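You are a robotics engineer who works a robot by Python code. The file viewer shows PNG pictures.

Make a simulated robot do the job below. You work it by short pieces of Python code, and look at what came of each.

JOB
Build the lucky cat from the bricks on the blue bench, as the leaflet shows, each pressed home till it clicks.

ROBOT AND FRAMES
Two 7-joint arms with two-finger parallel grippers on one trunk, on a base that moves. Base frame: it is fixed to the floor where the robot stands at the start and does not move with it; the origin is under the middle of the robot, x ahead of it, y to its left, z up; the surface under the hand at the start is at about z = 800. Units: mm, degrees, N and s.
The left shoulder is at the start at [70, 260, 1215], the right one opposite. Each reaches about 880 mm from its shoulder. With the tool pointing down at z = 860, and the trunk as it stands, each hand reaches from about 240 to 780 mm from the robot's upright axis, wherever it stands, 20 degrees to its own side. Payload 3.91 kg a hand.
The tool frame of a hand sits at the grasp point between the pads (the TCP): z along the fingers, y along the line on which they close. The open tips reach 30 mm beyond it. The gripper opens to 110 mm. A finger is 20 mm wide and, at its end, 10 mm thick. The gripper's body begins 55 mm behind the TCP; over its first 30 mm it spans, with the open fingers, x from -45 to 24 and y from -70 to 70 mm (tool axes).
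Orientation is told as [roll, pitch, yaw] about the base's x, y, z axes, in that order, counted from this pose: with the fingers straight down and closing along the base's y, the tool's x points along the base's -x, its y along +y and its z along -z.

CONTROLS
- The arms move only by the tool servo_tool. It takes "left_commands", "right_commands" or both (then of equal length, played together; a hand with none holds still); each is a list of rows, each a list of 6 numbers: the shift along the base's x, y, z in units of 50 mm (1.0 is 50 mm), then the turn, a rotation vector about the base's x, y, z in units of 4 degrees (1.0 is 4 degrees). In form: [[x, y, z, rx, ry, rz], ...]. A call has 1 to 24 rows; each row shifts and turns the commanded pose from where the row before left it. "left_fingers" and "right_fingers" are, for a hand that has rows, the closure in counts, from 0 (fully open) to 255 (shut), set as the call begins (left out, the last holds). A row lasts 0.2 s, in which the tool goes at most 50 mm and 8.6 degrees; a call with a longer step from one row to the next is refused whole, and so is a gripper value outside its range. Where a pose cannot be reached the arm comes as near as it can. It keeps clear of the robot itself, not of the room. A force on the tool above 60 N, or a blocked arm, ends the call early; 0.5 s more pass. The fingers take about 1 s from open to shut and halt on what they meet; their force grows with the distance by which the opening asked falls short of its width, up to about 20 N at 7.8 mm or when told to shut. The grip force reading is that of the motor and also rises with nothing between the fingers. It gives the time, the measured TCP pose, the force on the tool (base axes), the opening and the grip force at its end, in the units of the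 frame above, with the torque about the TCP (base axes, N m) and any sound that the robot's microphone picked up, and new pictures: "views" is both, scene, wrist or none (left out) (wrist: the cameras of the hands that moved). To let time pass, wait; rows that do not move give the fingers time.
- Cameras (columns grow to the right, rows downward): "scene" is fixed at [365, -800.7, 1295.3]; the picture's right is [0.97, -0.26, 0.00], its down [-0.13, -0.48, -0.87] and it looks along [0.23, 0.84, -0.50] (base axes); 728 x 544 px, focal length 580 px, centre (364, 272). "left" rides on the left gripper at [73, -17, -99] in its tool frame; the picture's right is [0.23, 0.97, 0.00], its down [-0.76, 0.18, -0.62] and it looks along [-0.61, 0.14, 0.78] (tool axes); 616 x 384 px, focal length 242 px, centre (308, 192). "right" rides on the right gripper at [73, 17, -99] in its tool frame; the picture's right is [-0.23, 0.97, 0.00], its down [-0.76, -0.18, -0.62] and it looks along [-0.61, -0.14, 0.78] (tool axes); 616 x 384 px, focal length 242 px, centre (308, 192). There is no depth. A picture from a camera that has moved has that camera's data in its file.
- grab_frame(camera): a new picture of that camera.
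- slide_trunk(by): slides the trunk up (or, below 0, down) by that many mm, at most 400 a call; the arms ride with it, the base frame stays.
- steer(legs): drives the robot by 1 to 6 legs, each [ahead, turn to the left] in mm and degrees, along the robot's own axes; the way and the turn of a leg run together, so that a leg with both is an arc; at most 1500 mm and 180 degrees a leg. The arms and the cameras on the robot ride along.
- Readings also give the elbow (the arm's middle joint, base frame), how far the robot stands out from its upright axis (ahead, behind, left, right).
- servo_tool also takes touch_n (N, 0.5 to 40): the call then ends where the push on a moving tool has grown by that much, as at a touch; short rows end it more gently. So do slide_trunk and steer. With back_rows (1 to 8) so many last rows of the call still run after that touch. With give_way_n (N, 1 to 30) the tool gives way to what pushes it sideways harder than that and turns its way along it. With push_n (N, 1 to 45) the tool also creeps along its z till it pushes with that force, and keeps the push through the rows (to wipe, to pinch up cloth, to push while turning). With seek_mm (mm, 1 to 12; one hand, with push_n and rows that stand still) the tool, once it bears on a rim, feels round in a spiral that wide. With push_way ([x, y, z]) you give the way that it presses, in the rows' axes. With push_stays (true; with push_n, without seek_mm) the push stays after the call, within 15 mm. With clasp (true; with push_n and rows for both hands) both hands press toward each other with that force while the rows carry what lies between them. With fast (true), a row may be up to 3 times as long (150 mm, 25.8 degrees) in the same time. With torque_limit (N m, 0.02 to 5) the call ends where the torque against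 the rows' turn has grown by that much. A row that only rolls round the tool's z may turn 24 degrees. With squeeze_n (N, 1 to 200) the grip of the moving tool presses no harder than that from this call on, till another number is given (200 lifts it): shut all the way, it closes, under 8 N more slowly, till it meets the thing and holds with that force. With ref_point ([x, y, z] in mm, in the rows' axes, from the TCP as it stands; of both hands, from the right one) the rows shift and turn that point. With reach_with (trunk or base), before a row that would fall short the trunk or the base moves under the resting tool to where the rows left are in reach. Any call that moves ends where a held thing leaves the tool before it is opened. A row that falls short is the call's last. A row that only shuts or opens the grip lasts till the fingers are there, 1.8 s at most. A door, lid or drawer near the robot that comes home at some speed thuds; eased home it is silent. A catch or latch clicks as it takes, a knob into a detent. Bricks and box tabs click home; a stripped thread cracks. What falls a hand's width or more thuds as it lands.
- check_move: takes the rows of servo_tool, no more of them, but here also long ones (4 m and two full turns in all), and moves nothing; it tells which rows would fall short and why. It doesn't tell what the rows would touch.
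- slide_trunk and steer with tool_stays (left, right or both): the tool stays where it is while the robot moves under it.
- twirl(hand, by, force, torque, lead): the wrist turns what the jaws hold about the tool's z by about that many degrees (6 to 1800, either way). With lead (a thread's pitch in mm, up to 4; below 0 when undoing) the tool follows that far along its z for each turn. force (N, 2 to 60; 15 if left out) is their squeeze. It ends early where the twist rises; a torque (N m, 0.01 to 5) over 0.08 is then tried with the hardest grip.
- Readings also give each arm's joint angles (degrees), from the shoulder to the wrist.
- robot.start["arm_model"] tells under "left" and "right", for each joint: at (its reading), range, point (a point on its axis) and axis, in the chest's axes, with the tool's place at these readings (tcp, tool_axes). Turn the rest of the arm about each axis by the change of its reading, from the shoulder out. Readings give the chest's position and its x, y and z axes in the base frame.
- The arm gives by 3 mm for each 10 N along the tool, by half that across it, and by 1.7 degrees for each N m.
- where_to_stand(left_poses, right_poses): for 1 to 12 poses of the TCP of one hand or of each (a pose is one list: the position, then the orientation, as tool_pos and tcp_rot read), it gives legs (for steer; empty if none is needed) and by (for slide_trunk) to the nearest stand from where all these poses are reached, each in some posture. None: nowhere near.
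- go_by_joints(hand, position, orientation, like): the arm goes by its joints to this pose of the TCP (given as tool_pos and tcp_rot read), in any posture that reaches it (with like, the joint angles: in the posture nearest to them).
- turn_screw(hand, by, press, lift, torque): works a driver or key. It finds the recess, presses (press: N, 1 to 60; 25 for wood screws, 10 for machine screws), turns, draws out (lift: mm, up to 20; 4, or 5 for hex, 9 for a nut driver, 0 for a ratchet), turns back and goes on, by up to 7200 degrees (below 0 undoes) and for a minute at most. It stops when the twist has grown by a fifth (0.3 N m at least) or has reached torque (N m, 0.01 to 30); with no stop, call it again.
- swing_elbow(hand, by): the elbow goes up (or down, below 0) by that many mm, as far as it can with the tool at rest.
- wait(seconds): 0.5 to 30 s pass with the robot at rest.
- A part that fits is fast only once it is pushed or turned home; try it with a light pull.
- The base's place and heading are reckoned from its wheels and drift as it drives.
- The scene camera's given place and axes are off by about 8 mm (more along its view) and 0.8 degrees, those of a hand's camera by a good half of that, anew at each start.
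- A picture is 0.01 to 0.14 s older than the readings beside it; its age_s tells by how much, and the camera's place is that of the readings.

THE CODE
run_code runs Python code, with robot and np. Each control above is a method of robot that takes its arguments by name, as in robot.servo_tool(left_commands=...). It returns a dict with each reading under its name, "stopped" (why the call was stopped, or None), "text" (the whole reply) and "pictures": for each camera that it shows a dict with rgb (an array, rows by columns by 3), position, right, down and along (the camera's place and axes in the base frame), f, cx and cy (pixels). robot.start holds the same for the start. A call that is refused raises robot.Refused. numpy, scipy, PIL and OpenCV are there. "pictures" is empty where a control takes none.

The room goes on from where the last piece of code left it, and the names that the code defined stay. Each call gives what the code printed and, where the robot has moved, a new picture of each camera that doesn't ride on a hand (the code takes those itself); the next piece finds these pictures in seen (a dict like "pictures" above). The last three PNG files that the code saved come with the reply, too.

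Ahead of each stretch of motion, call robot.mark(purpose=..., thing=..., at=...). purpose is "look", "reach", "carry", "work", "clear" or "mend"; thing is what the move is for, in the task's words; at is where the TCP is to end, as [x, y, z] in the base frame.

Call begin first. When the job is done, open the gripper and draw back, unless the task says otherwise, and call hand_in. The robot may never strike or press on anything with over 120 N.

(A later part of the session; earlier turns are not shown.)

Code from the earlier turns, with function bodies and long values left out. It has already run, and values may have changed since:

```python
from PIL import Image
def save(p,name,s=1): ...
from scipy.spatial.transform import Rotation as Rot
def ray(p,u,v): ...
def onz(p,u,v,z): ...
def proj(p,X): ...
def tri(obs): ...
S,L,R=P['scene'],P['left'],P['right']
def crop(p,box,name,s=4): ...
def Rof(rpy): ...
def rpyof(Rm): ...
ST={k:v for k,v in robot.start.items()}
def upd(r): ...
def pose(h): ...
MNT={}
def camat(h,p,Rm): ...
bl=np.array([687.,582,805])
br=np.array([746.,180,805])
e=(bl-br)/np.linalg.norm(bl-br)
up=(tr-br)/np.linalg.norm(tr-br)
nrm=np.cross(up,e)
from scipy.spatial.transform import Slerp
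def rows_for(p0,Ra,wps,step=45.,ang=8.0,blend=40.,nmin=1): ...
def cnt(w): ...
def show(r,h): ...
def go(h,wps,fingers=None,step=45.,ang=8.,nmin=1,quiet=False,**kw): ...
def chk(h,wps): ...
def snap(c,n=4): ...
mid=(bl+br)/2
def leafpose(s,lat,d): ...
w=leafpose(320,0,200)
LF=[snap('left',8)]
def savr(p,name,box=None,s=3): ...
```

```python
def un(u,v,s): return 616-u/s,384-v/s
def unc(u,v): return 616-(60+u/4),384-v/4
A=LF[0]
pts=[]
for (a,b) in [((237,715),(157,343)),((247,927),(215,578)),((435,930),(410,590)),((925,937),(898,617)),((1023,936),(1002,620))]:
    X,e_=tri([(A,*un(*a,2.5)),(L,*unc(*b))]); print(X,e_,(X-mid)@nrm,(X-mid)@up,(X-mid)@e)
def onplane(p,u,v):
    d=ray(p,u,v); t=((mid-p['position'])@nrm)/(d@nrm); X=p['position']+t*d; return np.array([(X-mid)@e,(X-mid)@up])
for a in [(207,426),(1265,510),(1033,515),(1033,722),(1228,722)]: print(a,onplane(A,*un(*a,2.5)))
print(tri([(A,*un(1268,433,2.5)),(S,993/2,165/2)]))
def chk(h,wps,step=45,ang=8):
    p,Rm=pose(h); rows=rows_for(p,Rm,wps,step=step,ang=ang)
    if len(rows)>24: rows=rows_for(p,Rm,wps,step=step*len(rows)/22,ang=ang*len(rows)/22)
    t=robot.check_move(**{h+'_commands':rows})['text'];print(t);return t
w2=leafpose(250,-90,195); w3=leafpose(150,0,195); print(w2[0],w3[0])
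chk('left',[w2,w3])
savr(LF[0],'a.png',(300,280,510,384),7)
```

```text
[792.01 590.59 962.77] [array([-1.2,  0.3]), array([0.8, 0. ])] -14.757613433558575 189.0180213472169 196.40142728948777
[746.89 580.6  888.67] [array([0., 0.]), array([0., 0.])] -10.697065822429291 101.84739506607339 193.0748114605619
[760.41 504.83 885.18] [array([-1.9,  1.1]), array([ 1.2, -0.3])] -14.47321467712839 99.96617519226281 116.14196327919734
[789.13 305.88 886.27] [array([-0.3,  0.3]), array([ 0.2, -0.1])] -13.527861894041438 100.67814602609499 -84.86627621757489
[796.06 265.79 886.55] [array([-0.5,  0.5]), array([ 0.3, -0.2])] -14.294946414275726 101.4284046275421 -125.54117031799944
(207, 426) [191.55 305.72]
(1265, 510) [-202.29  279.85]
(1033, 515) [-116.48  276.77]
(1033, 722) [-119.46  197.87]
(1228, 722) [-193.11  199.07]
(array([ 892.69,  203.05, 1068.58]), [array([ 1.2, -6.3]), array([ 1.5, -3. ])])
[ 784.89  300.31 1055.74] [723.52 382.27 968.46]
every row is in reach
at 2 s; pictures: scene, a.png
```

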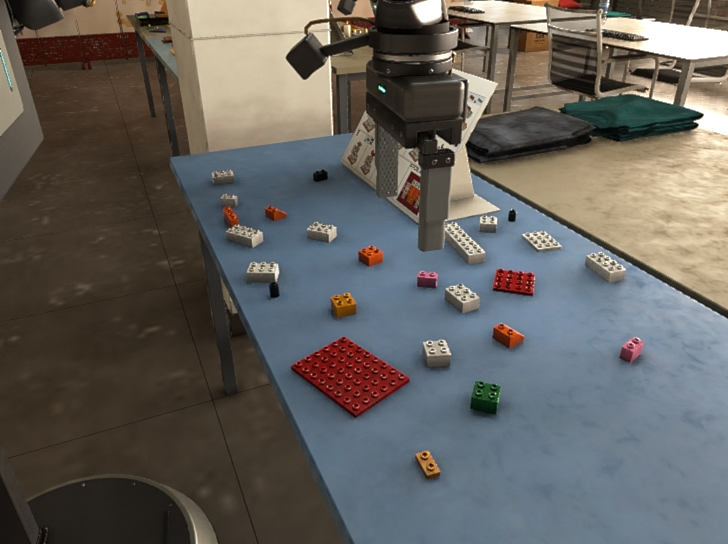

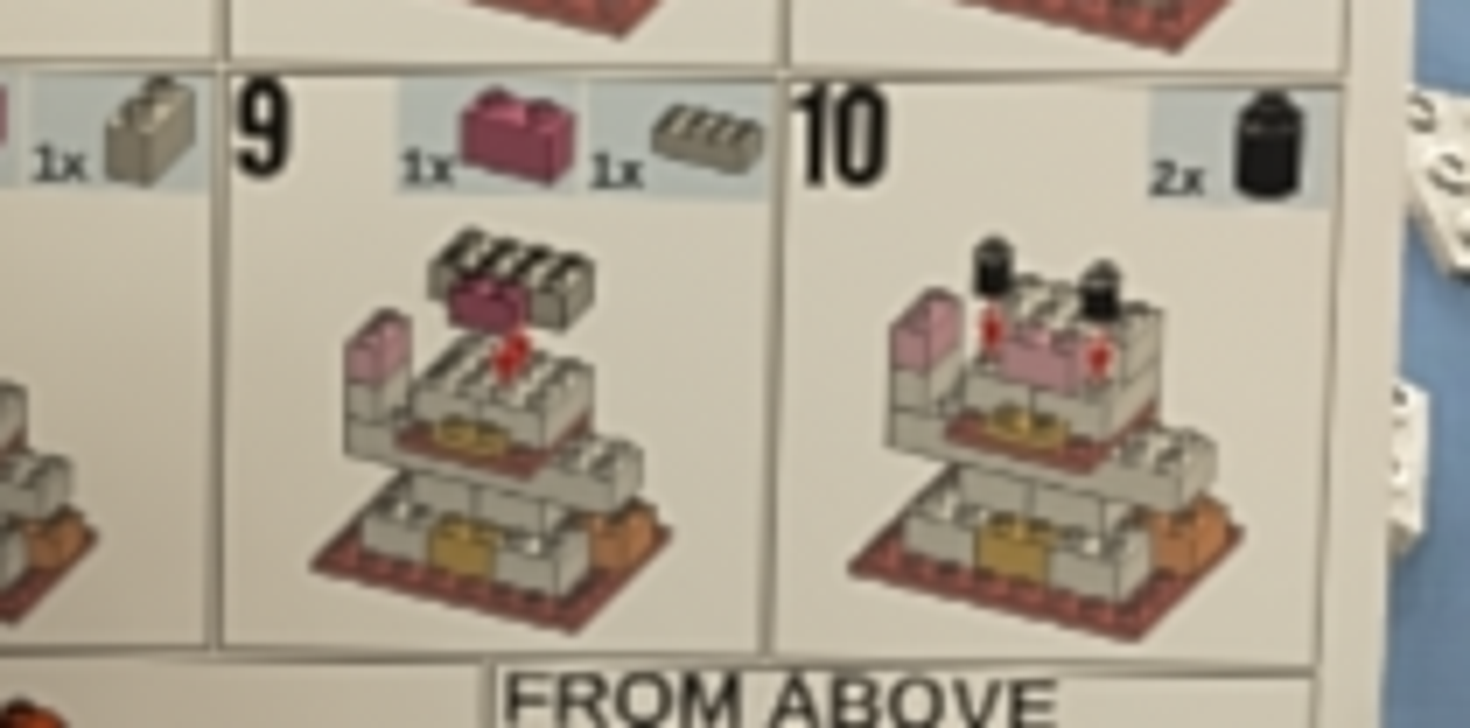

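```python
def show(r,h):
    print(' t',r['time_s'],'stop',r['stopped'],h,'pos',r[h+'_tool_pos'],'rot',r[h+'_tcp_rot'],'F',r[h+'_ft_force'],'M',r[h+'_moment'],'w',r[h+'_gripper_width'],'gf',r[h+'_gripper_force'],'J',r[h+'_joint angles'])
    for l in r['text'].split('\n'):
        if not l.startswith(('time_s','left_','right_','trunk travel','robot x','stands out','chest ','left joints allow','right joints allow')): print('   >>',l)
w2=leafpose(262,-122,187); w3=leafpose(145,20,185)
t=chk('left',[w2,w3])
robot.mark(purpose='look',thing='leaflet',at=[float(x) for x in w2[0]])
go('left',[w2],step=35); print(w2[0])
LF.append(snap('left',8))
savr(LF[1],'a.png',(130,130,450,384),4.5)
```

```text
every row is in reach
 t 3.4 stop None left pos [801.1, 265.3, 1061.6] rot [5.2, -21.5, -5.6] F [-0.2, 0.2, -0.2] M [-0.02, -0.01, 0.01] w 110.1 gf 0.0 J [101.7, -0.6, -146.5, 19.0, -54.3, 43.4, 124.6]
[ 802.24  270.51 1062.31]
at 3 s; pictures: scene, a.png
```

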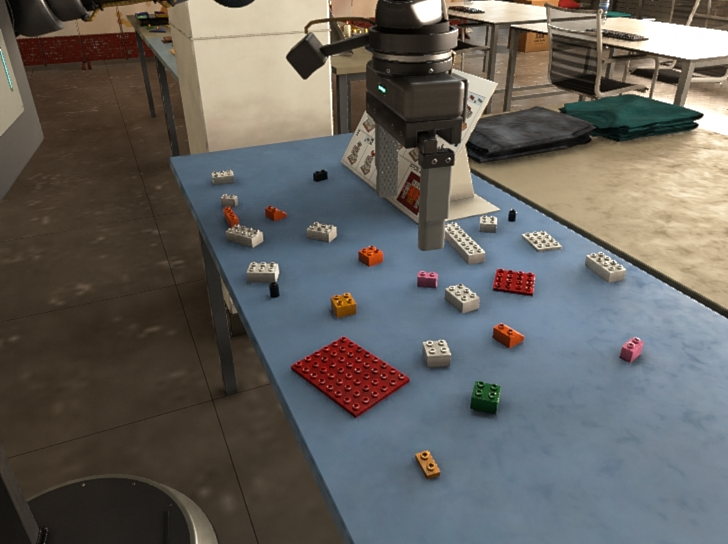

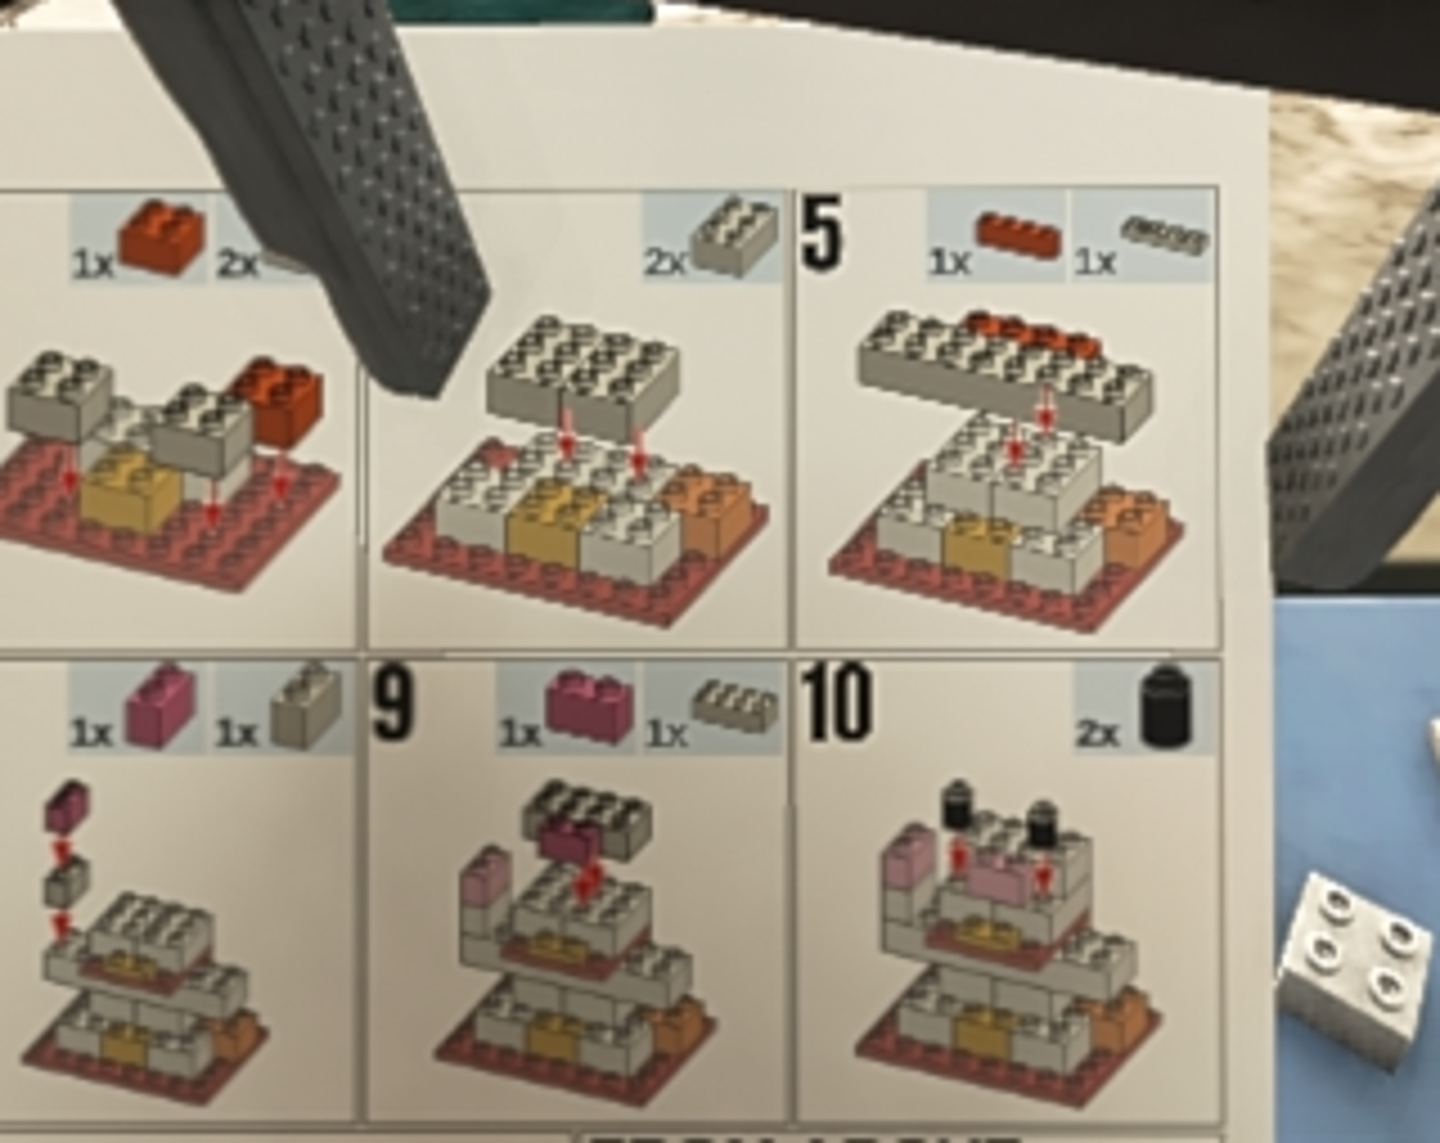

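```python
robot.mark(purpose='look',thing='leaflet',at=[float(x) for x in w3[0]])
go('left',[w3],step=35); print(w3[0])
LF.append(snap('left',8))
savr(LF[2],'a.png',(70,140,590,384),3)
savr(LF[2],'b.png',(80,235,330,384),6)
savr(LF[2],'c.png',(300,235,570,384),6)
```

```text
t 5.0 stop None left pos [728.3, 404.5, 960.3] rot [5.3, -21.6, -6.2] F [-1.2, -0.9, 0.6] M [-0.01, -0.01, 0.02] w 110.1 gf 0.1 J [98.5, 32.7, -114.7, 57.4, -58.2, 3.9, 113.3]
[726.84 402.97 959.21]
at 5 s; pictures: scene, a.png, b.png, c.png
```

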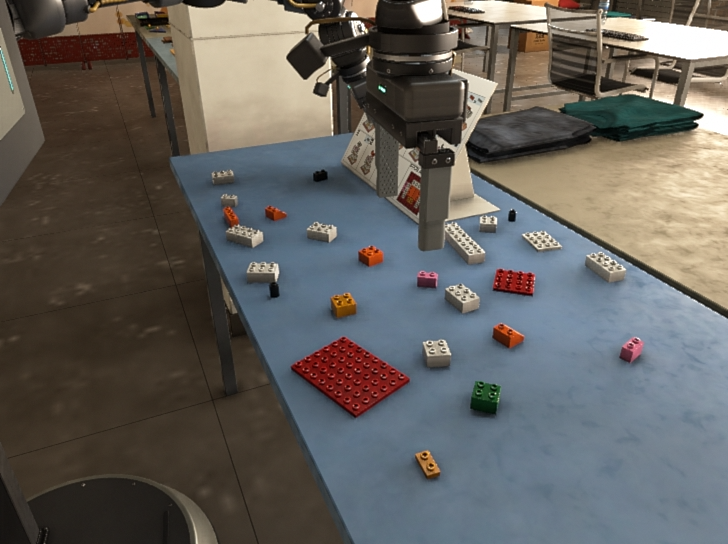

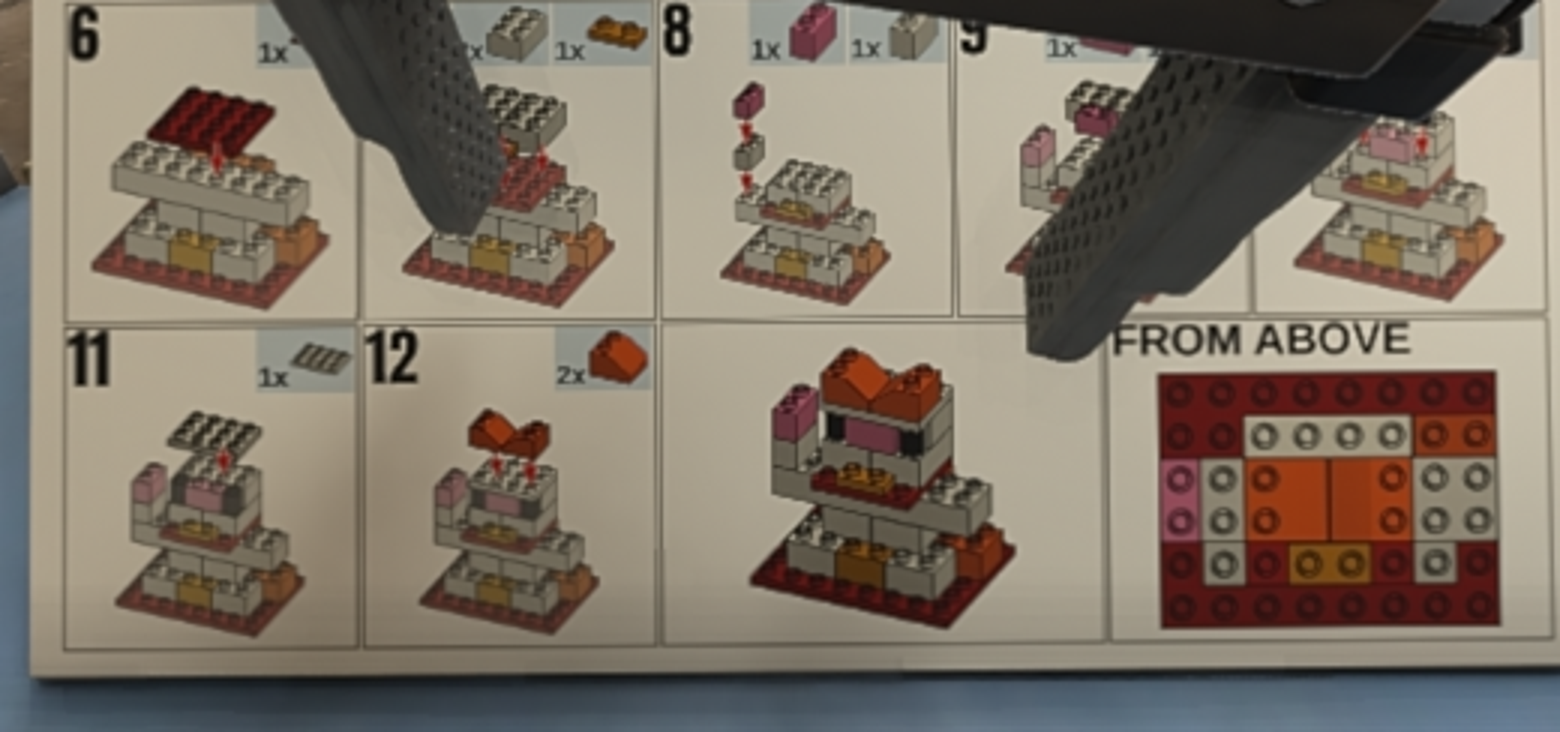

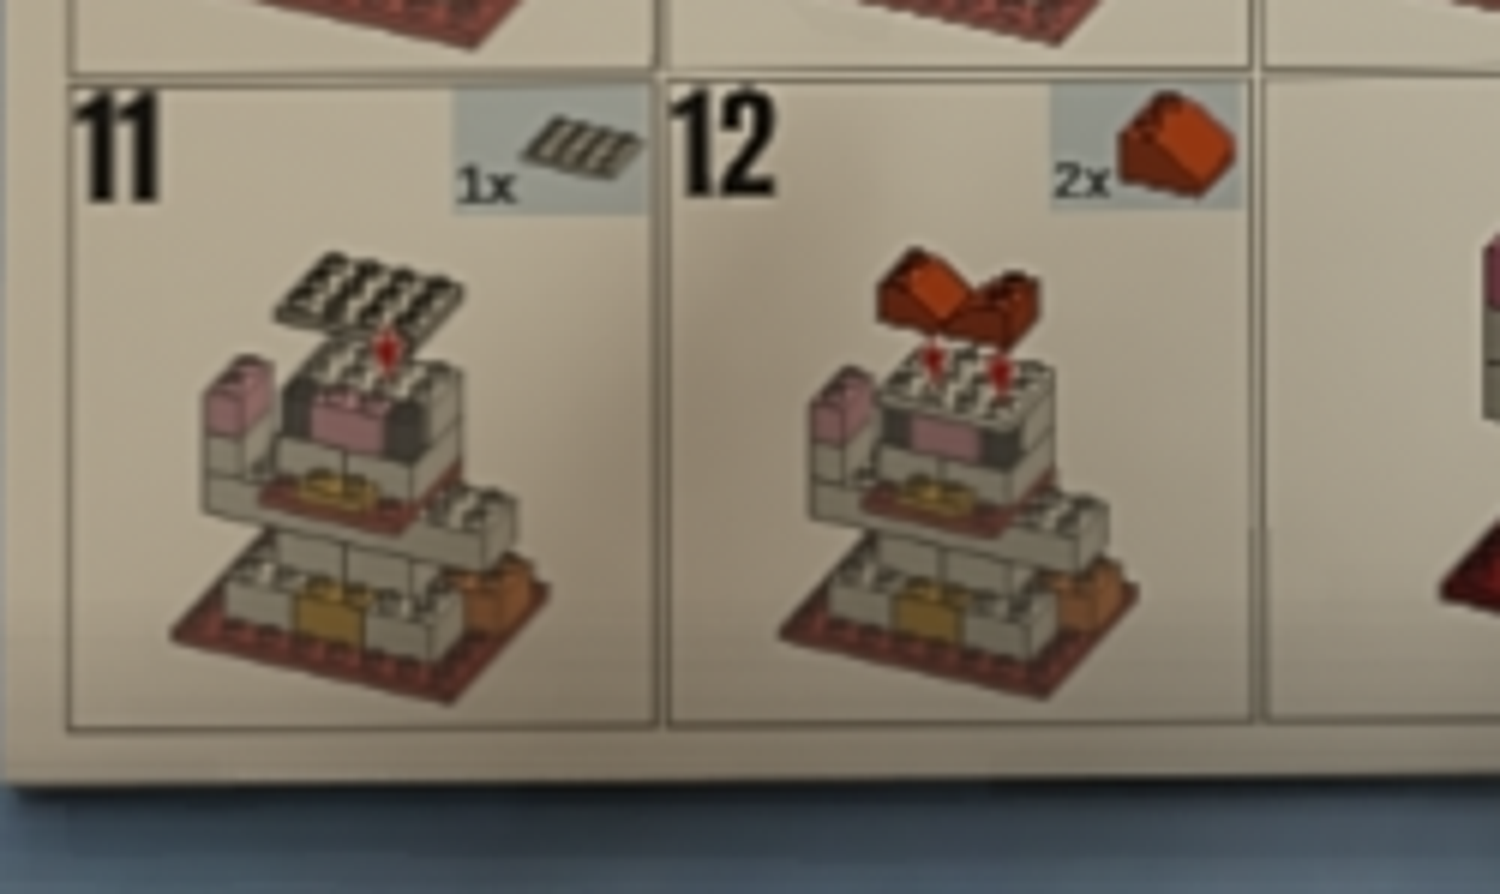

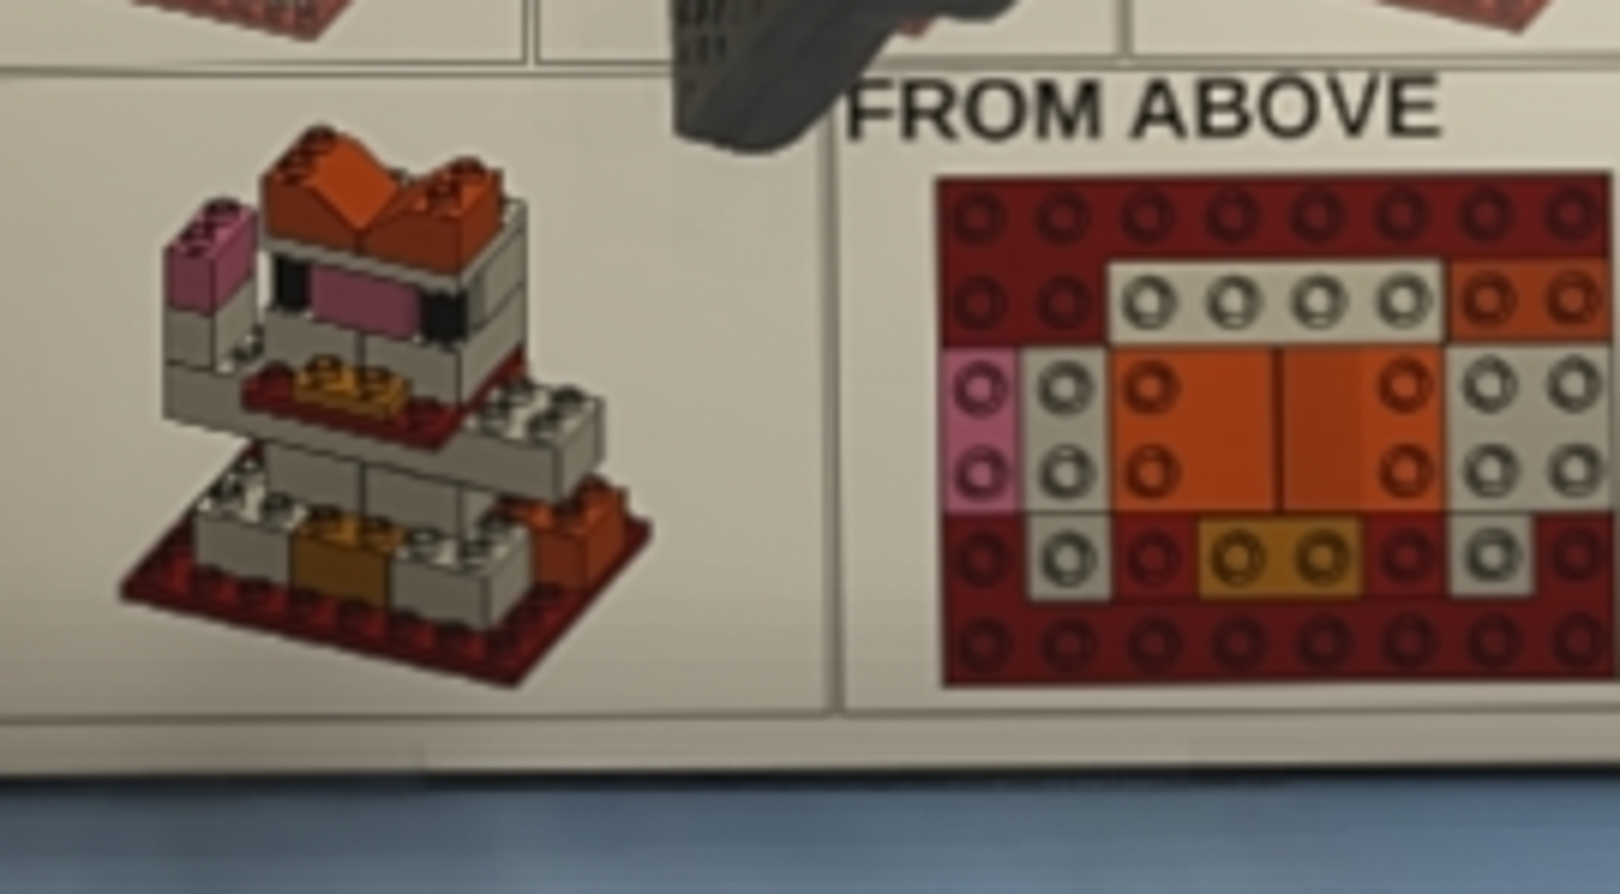

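```python
from PIL import ImageDraw
# name,(x0,y0,nx,ny,z0 in plate units,h), step
MODEL=[('base',0,0,8,6,0,1,1),
('w24a',2,3,4,2,1,3,2),('am22',3,1,2,2,1,3,2),
('w22a',1,1,2,2,1,3,3),('w22b',5,1,2,2,1,3,3),('o22',6,3,2,2,1,3,3),
('w23a',2,2,2,3,4,3,4),('w23b',4,2,2,3,4,3,4),
('w28',0,2,8,2,7,3,5),('o14',2,4,4,1,7,3,5),
('r44',2,1,4,4,10,1,6),
('am12',3,1,2,1,11,1,7),('w23c',2,2,2,3,11,3,7),('w23d',4,2,2,3,11,3,7),
('w12',0,2,1,2,10,3,8),('p12a',0,2,1,2,13,3,8),
('w24b',2,3,4,2,14,3,9),('p12b',3,2,2,1,14,3,9),
('k1',2,2,1,1,14,3,10),('k2',5,2,1,1,14,3,10),
('w34',2,2,4,3,17,1,11),('s1',2,2,2,2,18,3,12),('s2',4,2,2,2,18,3,12)]
def overlay(p,box,s,corr,steps,lift,name):
    im=Image.fromarray(p['rgb']).rotate(180).crop(box); im=im.resize((int(im.width*s),int(im.height*s)),Image.BICUBIC)
    X=np.array([c[0]+(1,) for c in corr],float);U=np.array([c[1] for c in corr],float)
    A_=np.linalg.lstsq(X,U,rcond=None)[0]; print(X@A_-U)
    d=ImageDraw.Draw(im)
    f=lambda x,y,z: tuple(np.array([x,y,z,1])@A_)
    for nme,x0,y0,nx,ny,z0,h,st in MODEL:
        if st not in steps: continue
        z=z0+h+lift.get(st,0)
        d.line([f(x0,y0,z),f(x0+nx,y0,z),f(x0+nx,y0+ny,z),f(x0,y0+ny,z),f(x0,y0,z)],fill=(0,200,255),width=1)
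        d.line([f(x0,y0,z),f(x0,y0,z-h),f(x0+nx,y0,z-h),f(x0+nx,y0+ny,z-h),f(x0+nx,y0+ny,z)],fill=(0,200,255),width=1)
    im.save(name)
o=np.array([780,190])*0
s=2
cc=[((0,0,0),(829,573)),((8,0,0),(1093,634)),((8,6,0),(1184,532)),((7,1,1),(1076,594)),((7,1,4),(1076,560)),((6,2,7),(1059,497))]
overlay(LF[1],(303,190,403,276),13.5,[(a,((b[0]-778.5)*3,(b[1]-270)*3)) for a,b in cc],[1,2,3,4,5],{5:5.3},'a.png')
cc=[((0,0,0),(121,598)),((8,0,0),(517,688)),((8,6,0),(652,535)),((0,2,7),(165,417)),((0,2,16),(165,250)),((7,1,1),(490,628))]
overlay(LF[2],(310,250,415,355),12,[(a,((b[0]-60)*2,(b[1]-90)*2)) for a,b in cc],list(range(1,13)),{},'b.png')
for q in LF:
    p,Rm=q['tool']; print(Rm.T@(q['position']-p), np.degrees(Rot.from_matrix(Rm.T@np.stack([q['right'],q['down'],q['along']],1)@MNT['left'][1].T).as_rotvec()))
for uv in [(171,157),(350,544),(728,316),(475,172),(230,393),(238,333)]: print(uv,onz(S,*uv,800),onz(S,*uv,0))
```

```text
[[ 0.13 -0.65]
 [ 0.62 -2.84]
 [ 0.18 -0.86]
 [-1.37  6.64]
 [ 0.57 -3.13]
 [-0.13  0.84]]
[[-0.4  -0.52]
 [ 0.18 -4.34]
 [-0.12 -0.93]
 [ 0.71  0.26]
 [-0.31 -0.49]
 [-0.06  6.01]]
[ 72.71 -17.71 -96.84] [0.09 0.03 0.01]
[ 72.2  -15.71 -97.66] [ 0.05 -0.05  0.13]
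[ 71.91 -15.82 -97.68] [-0.06  0.02  0.03]
(171, 157) [260.12 741.21 800.  ] [  90.72 3231.68    0.  ]
(350, 544) [ 442.55 -463.03  800.  ] [567.81  82.36   0.  ]
(728, 316) [1085.7  -242.44  800.  ] [2249.76  659.24    0.  ]
(475, 172) [978.46 431.27 800.  ] [1969.32 2421.12    0.  ]
(230, 393) [ 347.47 -220.37  800.  ] [319.16 716.97   0.  ]
(238, 333) [367.27 -93.47 800.  ] [ 370.94 1048.85    0.  ]
at 5 s; pictures: a.png, b.png
```

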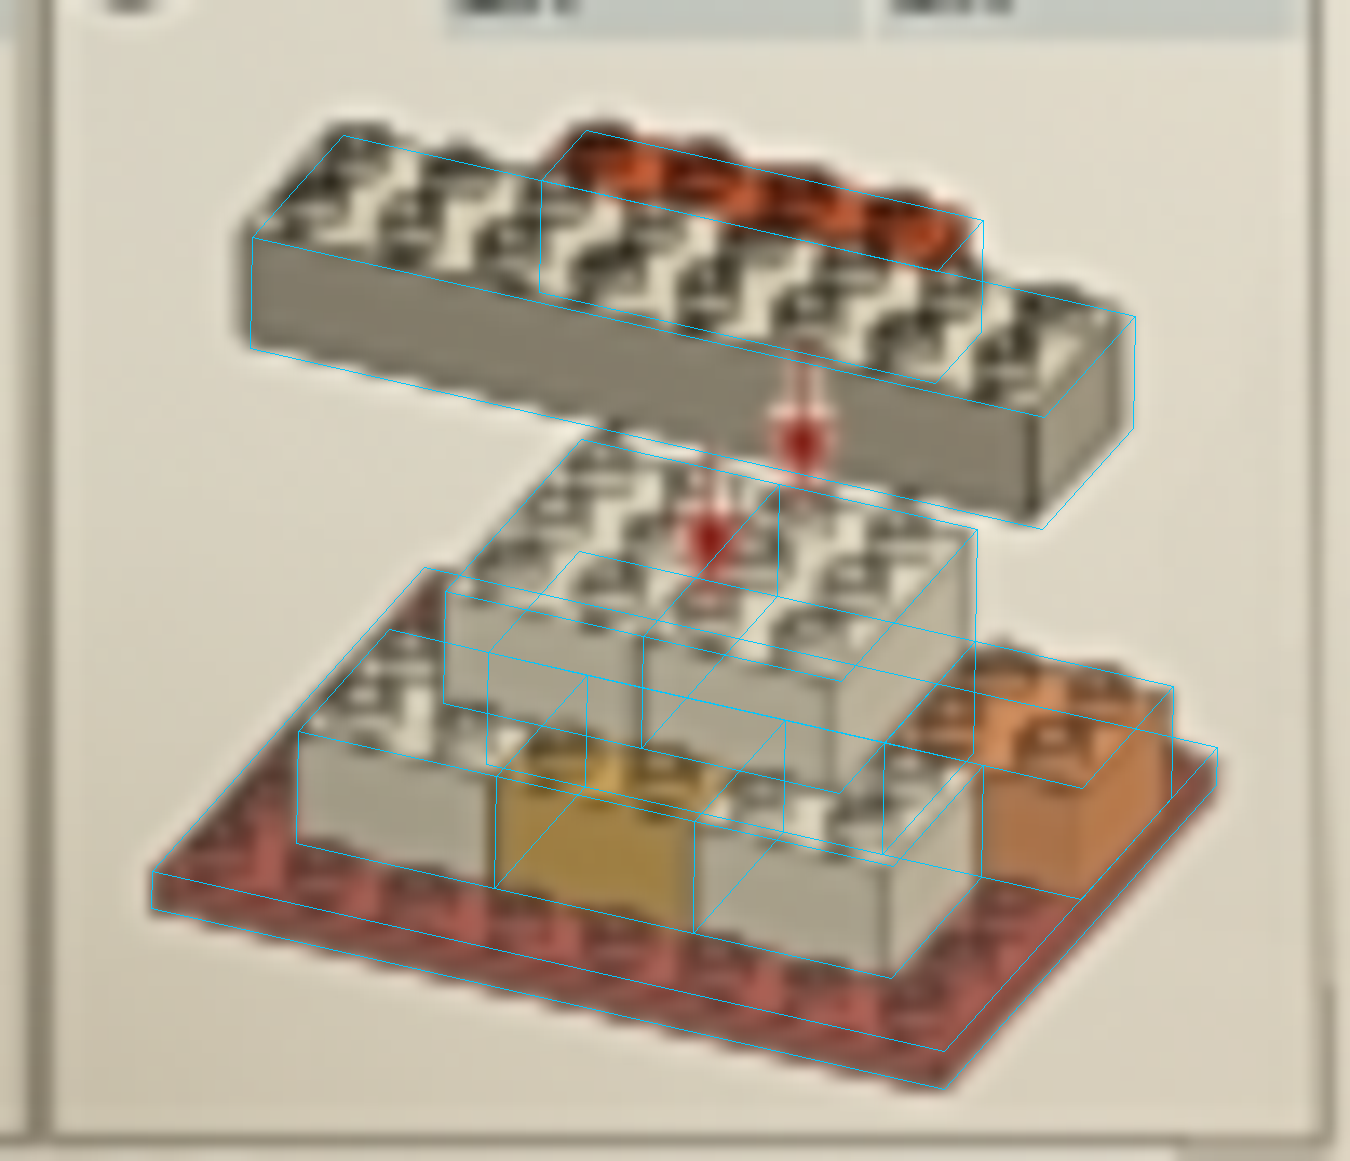

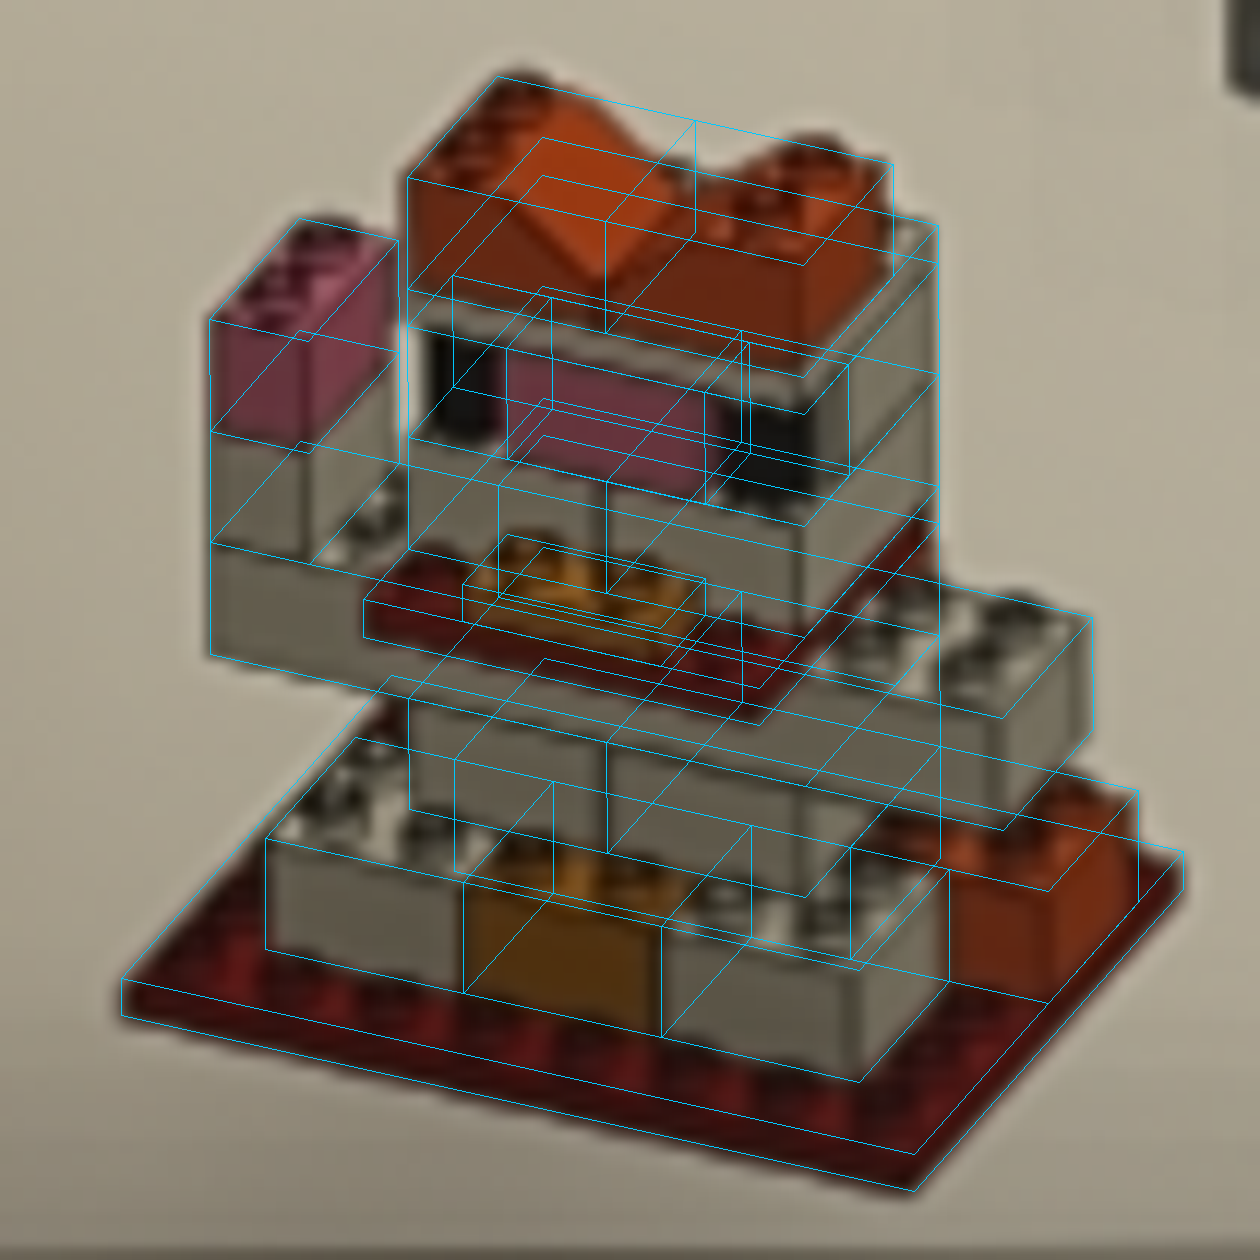

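```python
src=r'''
import numpy as np, cv2
from scipy.spatial.transform import Rotation as Rot
from scipy.ndimage import map_coordinates, gaussian_filter
from scipy.optimize import least_squares
from PIL import Image, ImageDraw
PITCH=16.;PH=6.4;SR=4.75;SH=3.6;GAP=0.1;LIP=4.0
def Rz(a):
    a=np.radians(a);c,s=np.cos(a),np.sin(a);return np.array([[c,-s,0],[s,c,0],[0,0,1.]])
def proj(p,X):
    d=np.asarray(X,float)-p['position']; z=d@p['along']
    return np.stack([p['cx']+p['f']*(d@p['right'])/z, p['cy']+p['f']*(d@p['down'])/z],-1)
class Brick:
    def __init__(s,name,nx,ny,hp,kind='box',c=(0,0,0),yaw=0):
        s.name=name;s.nx=nx;s.ny=ny;s.h=hp*PH;s.kind=kind;s.c=np.array(c,float);s.R=Rz(yaw)
    @property
    def yaw(s): return np.degrees(np.arctan2(s.R[1,0],s.R[0,0]))
    def copy(s):
        b=Brick(s.name,s.nx,s.ny,s.h/PH,s.kind,s.c);b.R=s.R.copy();return b
    def half(s): return s.nx*PITCH/2-GAP,s.ny*PITCH/2-GAP
    def studs(s):
        return np.array([[(i-(s.nx-1)/2)*PITCH,(j-(s.ny-1)/2)*PITCH,s.h] for i in range(1 if s.kind=='slope' else s.nx) for j in range(s.ny)])
    def W(s,X): return np.asarray(X)@s.R.T+s.c
    def segs(s,cam=None):
        a,b=s.half();h=s.h;E=[]
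        if s.kind=='round':
            t=np.linspace(0,2*np.pi,17)
            for z,k in((0,'b'),(h,'t')):
                for i in range(16): E.append(((a*np.cos(t[i]),a*np.sin(t[i]),z),(a*np.cos(t[i+1]),a*np.sin(t[i+1]),z),k))
            if cam is not None:
                o=s.R.T@(cam-s.c);an=np.arctan2(o[1],o[0]);da=np.arccos(min(1,a/np.hypot(o[0],o[1])))
                for g in(an+da,an-da): E.append(((a*np.cos(g),a*np.sin(g),0),(a*np.cos(g),a*np.sin(g),h),'v'))
            return E
        C=[(-a,-b),(a,-b),(a,b),(-a,b)]
        for i in range(4): E.append((C[i]+(0,),C[(i+1)%4]+(0,),'b'))
        if s.kind=='box':
            for i in range(4): E+= [(C[i]+(h,),C[(i+1)%4]+(h,),'t'),(C[i]+(0,),C[i]+(h,),'v')]
        else:
            T=[(-a,-b,h),(0,-b,h),(0,b,h),(-a,b,h)]
            for i in range(4): E.append((T[i],T[(i+1)%4],'t'))
            E+=[((-a,-b,0),(-a,-b,h),'v'),((-a,b,0),(-a,b,h),'v'),((0,-b,h),(a,-b,LIP),'t'),((0,b,h),(a,b,LIP),'t'),((a,-b,LIP),(a,b,LIP),'t')]
        return E
    def samples(s,cam,ds=2.0,end=1.5):
        X=[];T=[];K=[]
        for p,q,k in s.segs(cam):
            p=np.array(p,float);q=np.array(q,float);l=np.linalg.norm(q-p)
            tt=[l/2] if l<2*end+ds else np.linspace(end,l-end,int((l-2*end)/ds)+1)
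            for t in tt: X.append(p+(q-p)*t/l);T.append((q-p)/l);K.append(k)
        return np.array(X),np.array(T),np.array(K)
    def hits(s,o,X,grow=0.):
        """does the segment from o to X (world) pass through the brick"""
        o=s.R.T@(o-s.c);D=(X-s.c)@s.R-o;a,b=s.half();m=0.15-grow
        def cyl(cx,cy,r,z0,z1):
            ox,oy=o[0]-cx,o[1]-cy;A=D[:,0]**2+D[:,1]**2+1e-12;B=ox*D[:,0]+oy*D[:,1];Cc=ox*ox+oy*oy-r*r
            q=B*B-A*Cc;sq=np.sqrt(np.maximum(q,0));t0=(-B-sq)/A;t1=(-B+sq)/A
            u0=(z0-o[2])/(D[:,2]+1e-12);u1=(z1-o[2])/(D[:,2]+1e-12)
            return (q>0)&(np.maximum(np.maximum(t0,np.minimum(u0,u1)),0)<np.minimum(np.minimum(t1,np.maximum(u0,u1)),1))
        if s.kind=='round': H=cyl(0,0,a-m-0.15,m,s.h-m)
        else:
            pl=[((1,0,0),a),((-1,0,0),a),((0,1,0),b),((0,-1,0),b),((0,0,1),s.h),((0,0,-1),0)]
            if s.kind=='slope':
                n=np.array([s.h-LIP,0,a]);n=n/np.linalg.norm(n);pl.append((n,n[2]*s.h))
            H=convex(o,D,[(np.array(n,float),d-m) for n,d in pl])
        if s.kind!='fin':
            for c in s.studs(): H=H|cyl(c[0],c[1],SR+grow,s.h,s.h+SH+grow)
        return H
def convex(o,D,pl):
    t0=np.zeros(len(D));t1=np.ones(len(D))
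    for n,d in pl:
        dn=D@n;dn=np.where(np.abs(dn)<1e-12,1e-12,dn);t=(d-o@n)/dn
        t0=np.where(dn<0,np.maximum(t0,t),t0);t1=np.where(dn>0,np.minimum(t1,t),t1)
    return t0<t1
class Box:
    def __init__(s,c,R,lo,hi): s.c=c;s.R=R;s.lo=np.array(lo,float);s.hi=np.array(hi,float)
    def hits(s,o,X,grow=0.):
        o=s.R.T@(o-s.c);D=(X-s.c)@s.R-o;I=np.eye(3)
        return convex(o,D,[(I[k],s.hi[k]+grow) for k in range(3)]+[(-I[k],-s.lo[k]+grow) for k in range(3)])
def gripper(p,R,w,m=1.5):
    B=[Box(p,R,(-45,-72,-130),(24+m,72,-55+m))]
    for sg in(1,-1):
        for (t,z0,z1,xx) in((10,-5,30,10),(15,-60,5,11)):
            ys=sorted([sg*(w/2-m),sg*(w/2+t+m)]);B.append(Box(p,R,(-xx-m,ys[0],z0),(xx+m,ys[1],z1+m)))
    return B
def prep(p):
    if 'F' not in p: p['F']=[gaussian_filter(p['rgb'][...,k].astype(float),0.4) for k in range(3)]
    return p['F']
def samp(p,U):
    F=prep(p);return np.stack([map_coordinates(f,[U[...,1]-.5,U[...,0]-.5],order=3,mode='nearest') for f in F],-1)
def measure(p,cam,b,occ,rng=3.,ds=2.,kinds='tvb',gmin=5.):
    """edge points of brick b in picture p with camera cam -> local X, image point, normal, weight"""
    X,T,K=b.samples(cam['position'],ds);Wd=b.W(X)
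    ok=np.isin(K,list(kinds))&~b.hits(cam['position'],Wd)
    for q in occ:
        if q is not b and ok.any(): ok[ok]=~q.hits(cam['position'],Wd[ok])
    ok&=((Wd-cam['position'])@cam['along'])>20
    U=proj(cam,Wd);H,Wi=p['rgb'].shape[:2]
    ok&=(U[:,0]>3)&(U[:,0]<Wi-3)&(U[:,1]>3)&(U[:,1]<H-3)
    X,T,K,U,Wd=X[ok],T[ok],K[ok],U[ok],Wd[ok]
    if len(X)==0: return None
    t=proj(cam,Wd+T@b.R.T*0.1)-U;tl=np.linalg.norm(t,axis=1,keepdims=True);t/=tl+1e-9;n=np.stack([-t[:,1],t[:,0]],1)
    s=np.arange(-rng-.5,rng+.51,.25)
    G=U[:,None,None,:]+n[:,None,None,:]*s[None,:,None,None]+t[:,None,None,:]*np.array([-.8,0,.8])[None,None,:,None]
    V=samp(p,G).mean(2);g=np.linalg.norm(V[:,4:]-V[:,:-4],axis=2)/np.sqrt(3);s=s[2:-2]
    pk=np.zeros_like(g,bool);pk[:,1:-1]=(g[:,1:-1]>=g[:,2:])&(g[:,1:-1]>g[:,:-2])
    sc=np.where(pk,g*np.exp(-.5*(s/(rng*.6))**2),0);i=sc.argmax(1);r=np.arange(len(i));good=(sc[r,i]>0)&(g[r,i]>gmin)
    i=np.clip(i,1,len(s)-2);a_,b_,c_=g[r,i-1],g[r,i],g[r,i+1];off=s[i]+.25*np.clip(.5*(a_-c_)/(a_-2*b_+c_-1e-9),-1,1)
    w=np.sqrt(np.minimum(b_/25,1))*np.where(K=='b',.6,1)*np.sqrt(np.minimum(1,tl[:,0]*10*ds/1.5))
    if good.sum()==0: return None
    return dict(X=X[good],U=(U+n*off[:,None])[good],n=n[good],w=w[good],K=K[good],N=len(X))
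def resid(cam,b,m): return ((proj(cam,b.W(m['X']))-m['U'])*m['n']).sum(1)
def draw(p,cam,bs,occ=(),box=None,s=4,name=None,ms=(),col=(0,255,255),studs=True):
    im=Image.fromarray(p['rgb'])
    if box is None:
        U=np.concatenate([proj(cam,b.W(b.samples(cam['position'])[0])) for b in bs]);box=(int(U[:,0].min())-12,int(U[:,1].min())-12,int(U[:,0].max())+12,int(U[:,1].max())+12)
        box=(max(box[0],0),max(box[1],0),min(box[2],im.width),min(box[3],im.height))
    im=im.crop(box)
    if s is None: s=min(1000/im.width,800/im.height,12)
    w0,h0=im.size;im=im.resize((int(w0*s),int(h0*s)),Image.BICUBIC);d=ImageDraw.Draw(im);sc=np.array([im.width/w0,im.height/h0])
    for b in bs:
        X=b.samples(cam['position'],1.0,0.2)[0]
        if studs:
            t=np.linspace(0,2*np.pi,16,endpoint=False);X=np.concatenate([X]+[c+np.stack([SR*np.cos(t),SR*np.sin(t),0*t+SH+.05],1) for c in b.studs()])
        Wd=b.W(X);ok=((Wd-cam['position'])@cam['along'])>20
        for q in list(bs)+list(occ):
            if ok.any(): ok[ok]=~q.hits(cam['position'],Wd[ok])
        for u in (proj(cam,Wd[ok])-box[:2])*sc: d.rectangle([u[0]-.5,u[1]-.5,u[0]+.5,u[1]+.5],fill=col)
    for m in ms:
        if m:
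            for u in (m['U']-box[:2])*sc: d.rectangle([u[0]-.5,u[1]-.5,u[0]+.5,u[1]+.5],fill=(0,255,0))
    if name: im.save(name)
    return im
def moved(cam,d):
    """d: 3 shift, 3 turn (deg), in the camera's axes"""
    B=np.stack([cam['right'],cam['down'],cam['along']],1);B2=B@Rot.from_rotvec(np.radians(d[3:6])).as_matrix()
    return dict(position=cam['position']+B@d[:3],right=B2[:,0],down=B2[:,1],along=B2[:,2],f=cam['f'],cx=cam['cx'],cy=cam['cy'])
'''
open('vis.py','w').write(src); exec(src)
r=upd(robot.wait(seconds=0.5)); show(r,'left'); show(r,'right')
q=snap('left',1); p,Rm=q['tool']; print(Rm.T@(q['position']-p), q['position'], LF[2]['position'])
S=snap('scene',10)
init={'base':(8,6,1,'box',350,376),'w23x':(3,2,3,'box',222,177),'w12':(2,1,3,'box',229,200),'o14':(4,1,3,'box',231,216),'w24x':(4,2,3,'box',245,236),
's_a':(2,2,3,'slope',274,214),'k12':(2,1,3,'box',320,176),'w23y':(3,2,3,'box',322,232),'w23z':(3,2,3,'box',263,272),'k_a':(1,1,3,'round',274,290),
'o22':(2,2,3,'box',371,256),'am22':(2,2,3,'box',343,305),'p_a':(2,1,3,'box',427,279),'w23w':(3,2,3,'box',462,298),'w22x':(2,2,3,'box',437,353),
'g22':(2,2,3,'box',486,397),'am12':(2,1,1,'box',428,465),'s_b':(2,2,3,'slope',508,336),'p_b':(2,1,3,'box',632,350),'r44':(4,4,1,'box',514,282),
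'w28':(8,2,3,'box',464,243),'w22y':(2,2,3,'box',488,224),'k_b':(1,1,3,'round',512,216),'w34':(4,3,1,'box',542,241),'w24y':(4,2,3,'box',605,267)}
img=S['rgb'].astype(float)
bg=np.stack([cv2.medianBlur(S['rgb'][...,k],41) for k in range(3)],-1).astype(float)
rat=(img[...,2]-img[...,0])/(img.sum(-1)+30)
fg=((rat<0.035)|(img.sum(-1)<110)).astype(np.uint8)
def sil(b,cam,shape,ss=4,o=(0,0)):
    X=np.array([x for e_ in b.segs() for x in e_[:2]],float); M=np.zeros((shape[0]*ss,shape[1]*ss),np.uint8)
    cv2.fillConvexPoly(M,cv2.convexHull(((proj(cam,b.W(X))-o)*ss-.5).round().astype(np.int32)),1)
    t=np.linspace(0,6.28,10)
    for c in b.studs():
        X=np.concatenate([c+np.stack([SR*np.cos(t),SR*np.sin(t),0*t+z],1) for z in(0,SH)])
        cv2.fillConvexPoly(M,cv2.convexHull(((proj(cam,b.W(X))-o)*ss-.5).round().astype(np.int32)),1)
    return cv2.resize(M.astype(np.float32),shape[::-1],interpolation=cv2.INTER_AREA)
from scipy.optimize import minimize
B={}
for n,(nx,ny,hp,kind,u,v) in init.items():
    c=onz(S,u,v,800+hp*3.2+1); c[2]=800; b=Brick(n,nx,ny,hp,kind,c)
    hw=70 if n=='base' else 35; o=np.array([u-hw,v-hw]); F=fg[o[1]:o[1]+2*hw,o[0]:o[0]+2*hw].astype(float)
    def cost(x):
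        b.c[:2]=c[:2]+x[:2]; b.R=Rz(x[2]*3); M=sil(b,S,F.shape,3,o); return -(M*(2*F-1)).sum()
    ys=sorted(range(0,360 if kind=='slope' else 180,10),key=lambda y:cost([0,0,y/3]))[:3]
    res=min([minimize(cost,[0,0,y/3],method='Nelder-Mead',options=dict(initial_simplex=np.array([0,0,y/3])+np.vstack([np.zeros(3),np.eye(3)*2.5]),xatol=.1,fatol=.1)) for y in ys],key=lambda r:r.fun)
    cost(res.x); B[n]=b; print(n,b.c,round(b.yaw,1))
draw(S,S,list(B.values()),box=(190,150,440,330),s=6,name='a.png',studs=False)
draw(S,S,list(B.values()),box=(280,190,660,490),s=4,name='b.png',studs=False)
```

```text
t 5.5 stop None left pos [728.1, 404.4, 960.3] rot [5.4, -21.7, -6.1] F [0.2, -0.9, -0.8] M [0.01, 0.03, 0.0] w 110.1 gf 0.1 J [98.4, 32.6, -114.6, 57.3, -58.3, 3.8, 113.4]
 t 5.5 stop None right pos [541.5, -343.4, 1102.7] rot [0.0, -0.1, 0.0] F [-0.2, -0.3, 0.1] M [0.0, 0.0, 0.0] w 109.9 gf 0.0 J [123.6, 38.8, -116.8, 94.0, -83.9, 25.2, 140.4]
[ 71.68 -15.55 -97.8 ] [ 624.   390.7 1022.9] [ 624.1  390.9 1022.9]
base [ 500.5 -226.7  800. ] 118.6
w23x [381.89 526.94 800.  ] -175.8
w12 [387.26 381.92 800.  ] 150.7
o14 [384.5  296.43 800.  ] 101.9
w24x [404.4  204.52 800.  ] 135.2
s_a [474.63 290.67 800.  ] -59.4
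k12 [602.43 473.2  800.  ] 40.0
w23y [547.65 180.67 800.  ] 140.7
w23z [421.39  54.79 800.  ] 162.1
k_a [431.95  -0.42 800.  ] 45.1
o22 [611.35  63.87 800.  ] 116.5
am22 [528.52 -76.44 800.  ] 4.3
p_a [679.47 -36.99 800.  ] 151.7
w23w [ 711.24 -105.31  800.  ] 102.1
w22x [ 622.15 -224.27  800.  ] 168.6
g22 [ 647.09 -323.3   800.  ] 148.6
am12 [ 545.77 -394.67  800.  ] 94.8
s_b [ 736.66 -211.44  800.  ] -68.3
p_b [ 881.59 -286.42  800.  ] 24.1
r44 [819.02 -71.18 800.  ] 147.6
w28 [781.32  84.27 800.  ] 102.0
w22y [869.01 133.55 800.  ] 156.2
k_b [930.63 154.5  800.  ] 163.9
w34 [938.64  48.16 800.  ] 89.2
w24y [985.94 -77.6  800.  ] 92.3
at 6 s; pictures: scene, a.png, b.png
```

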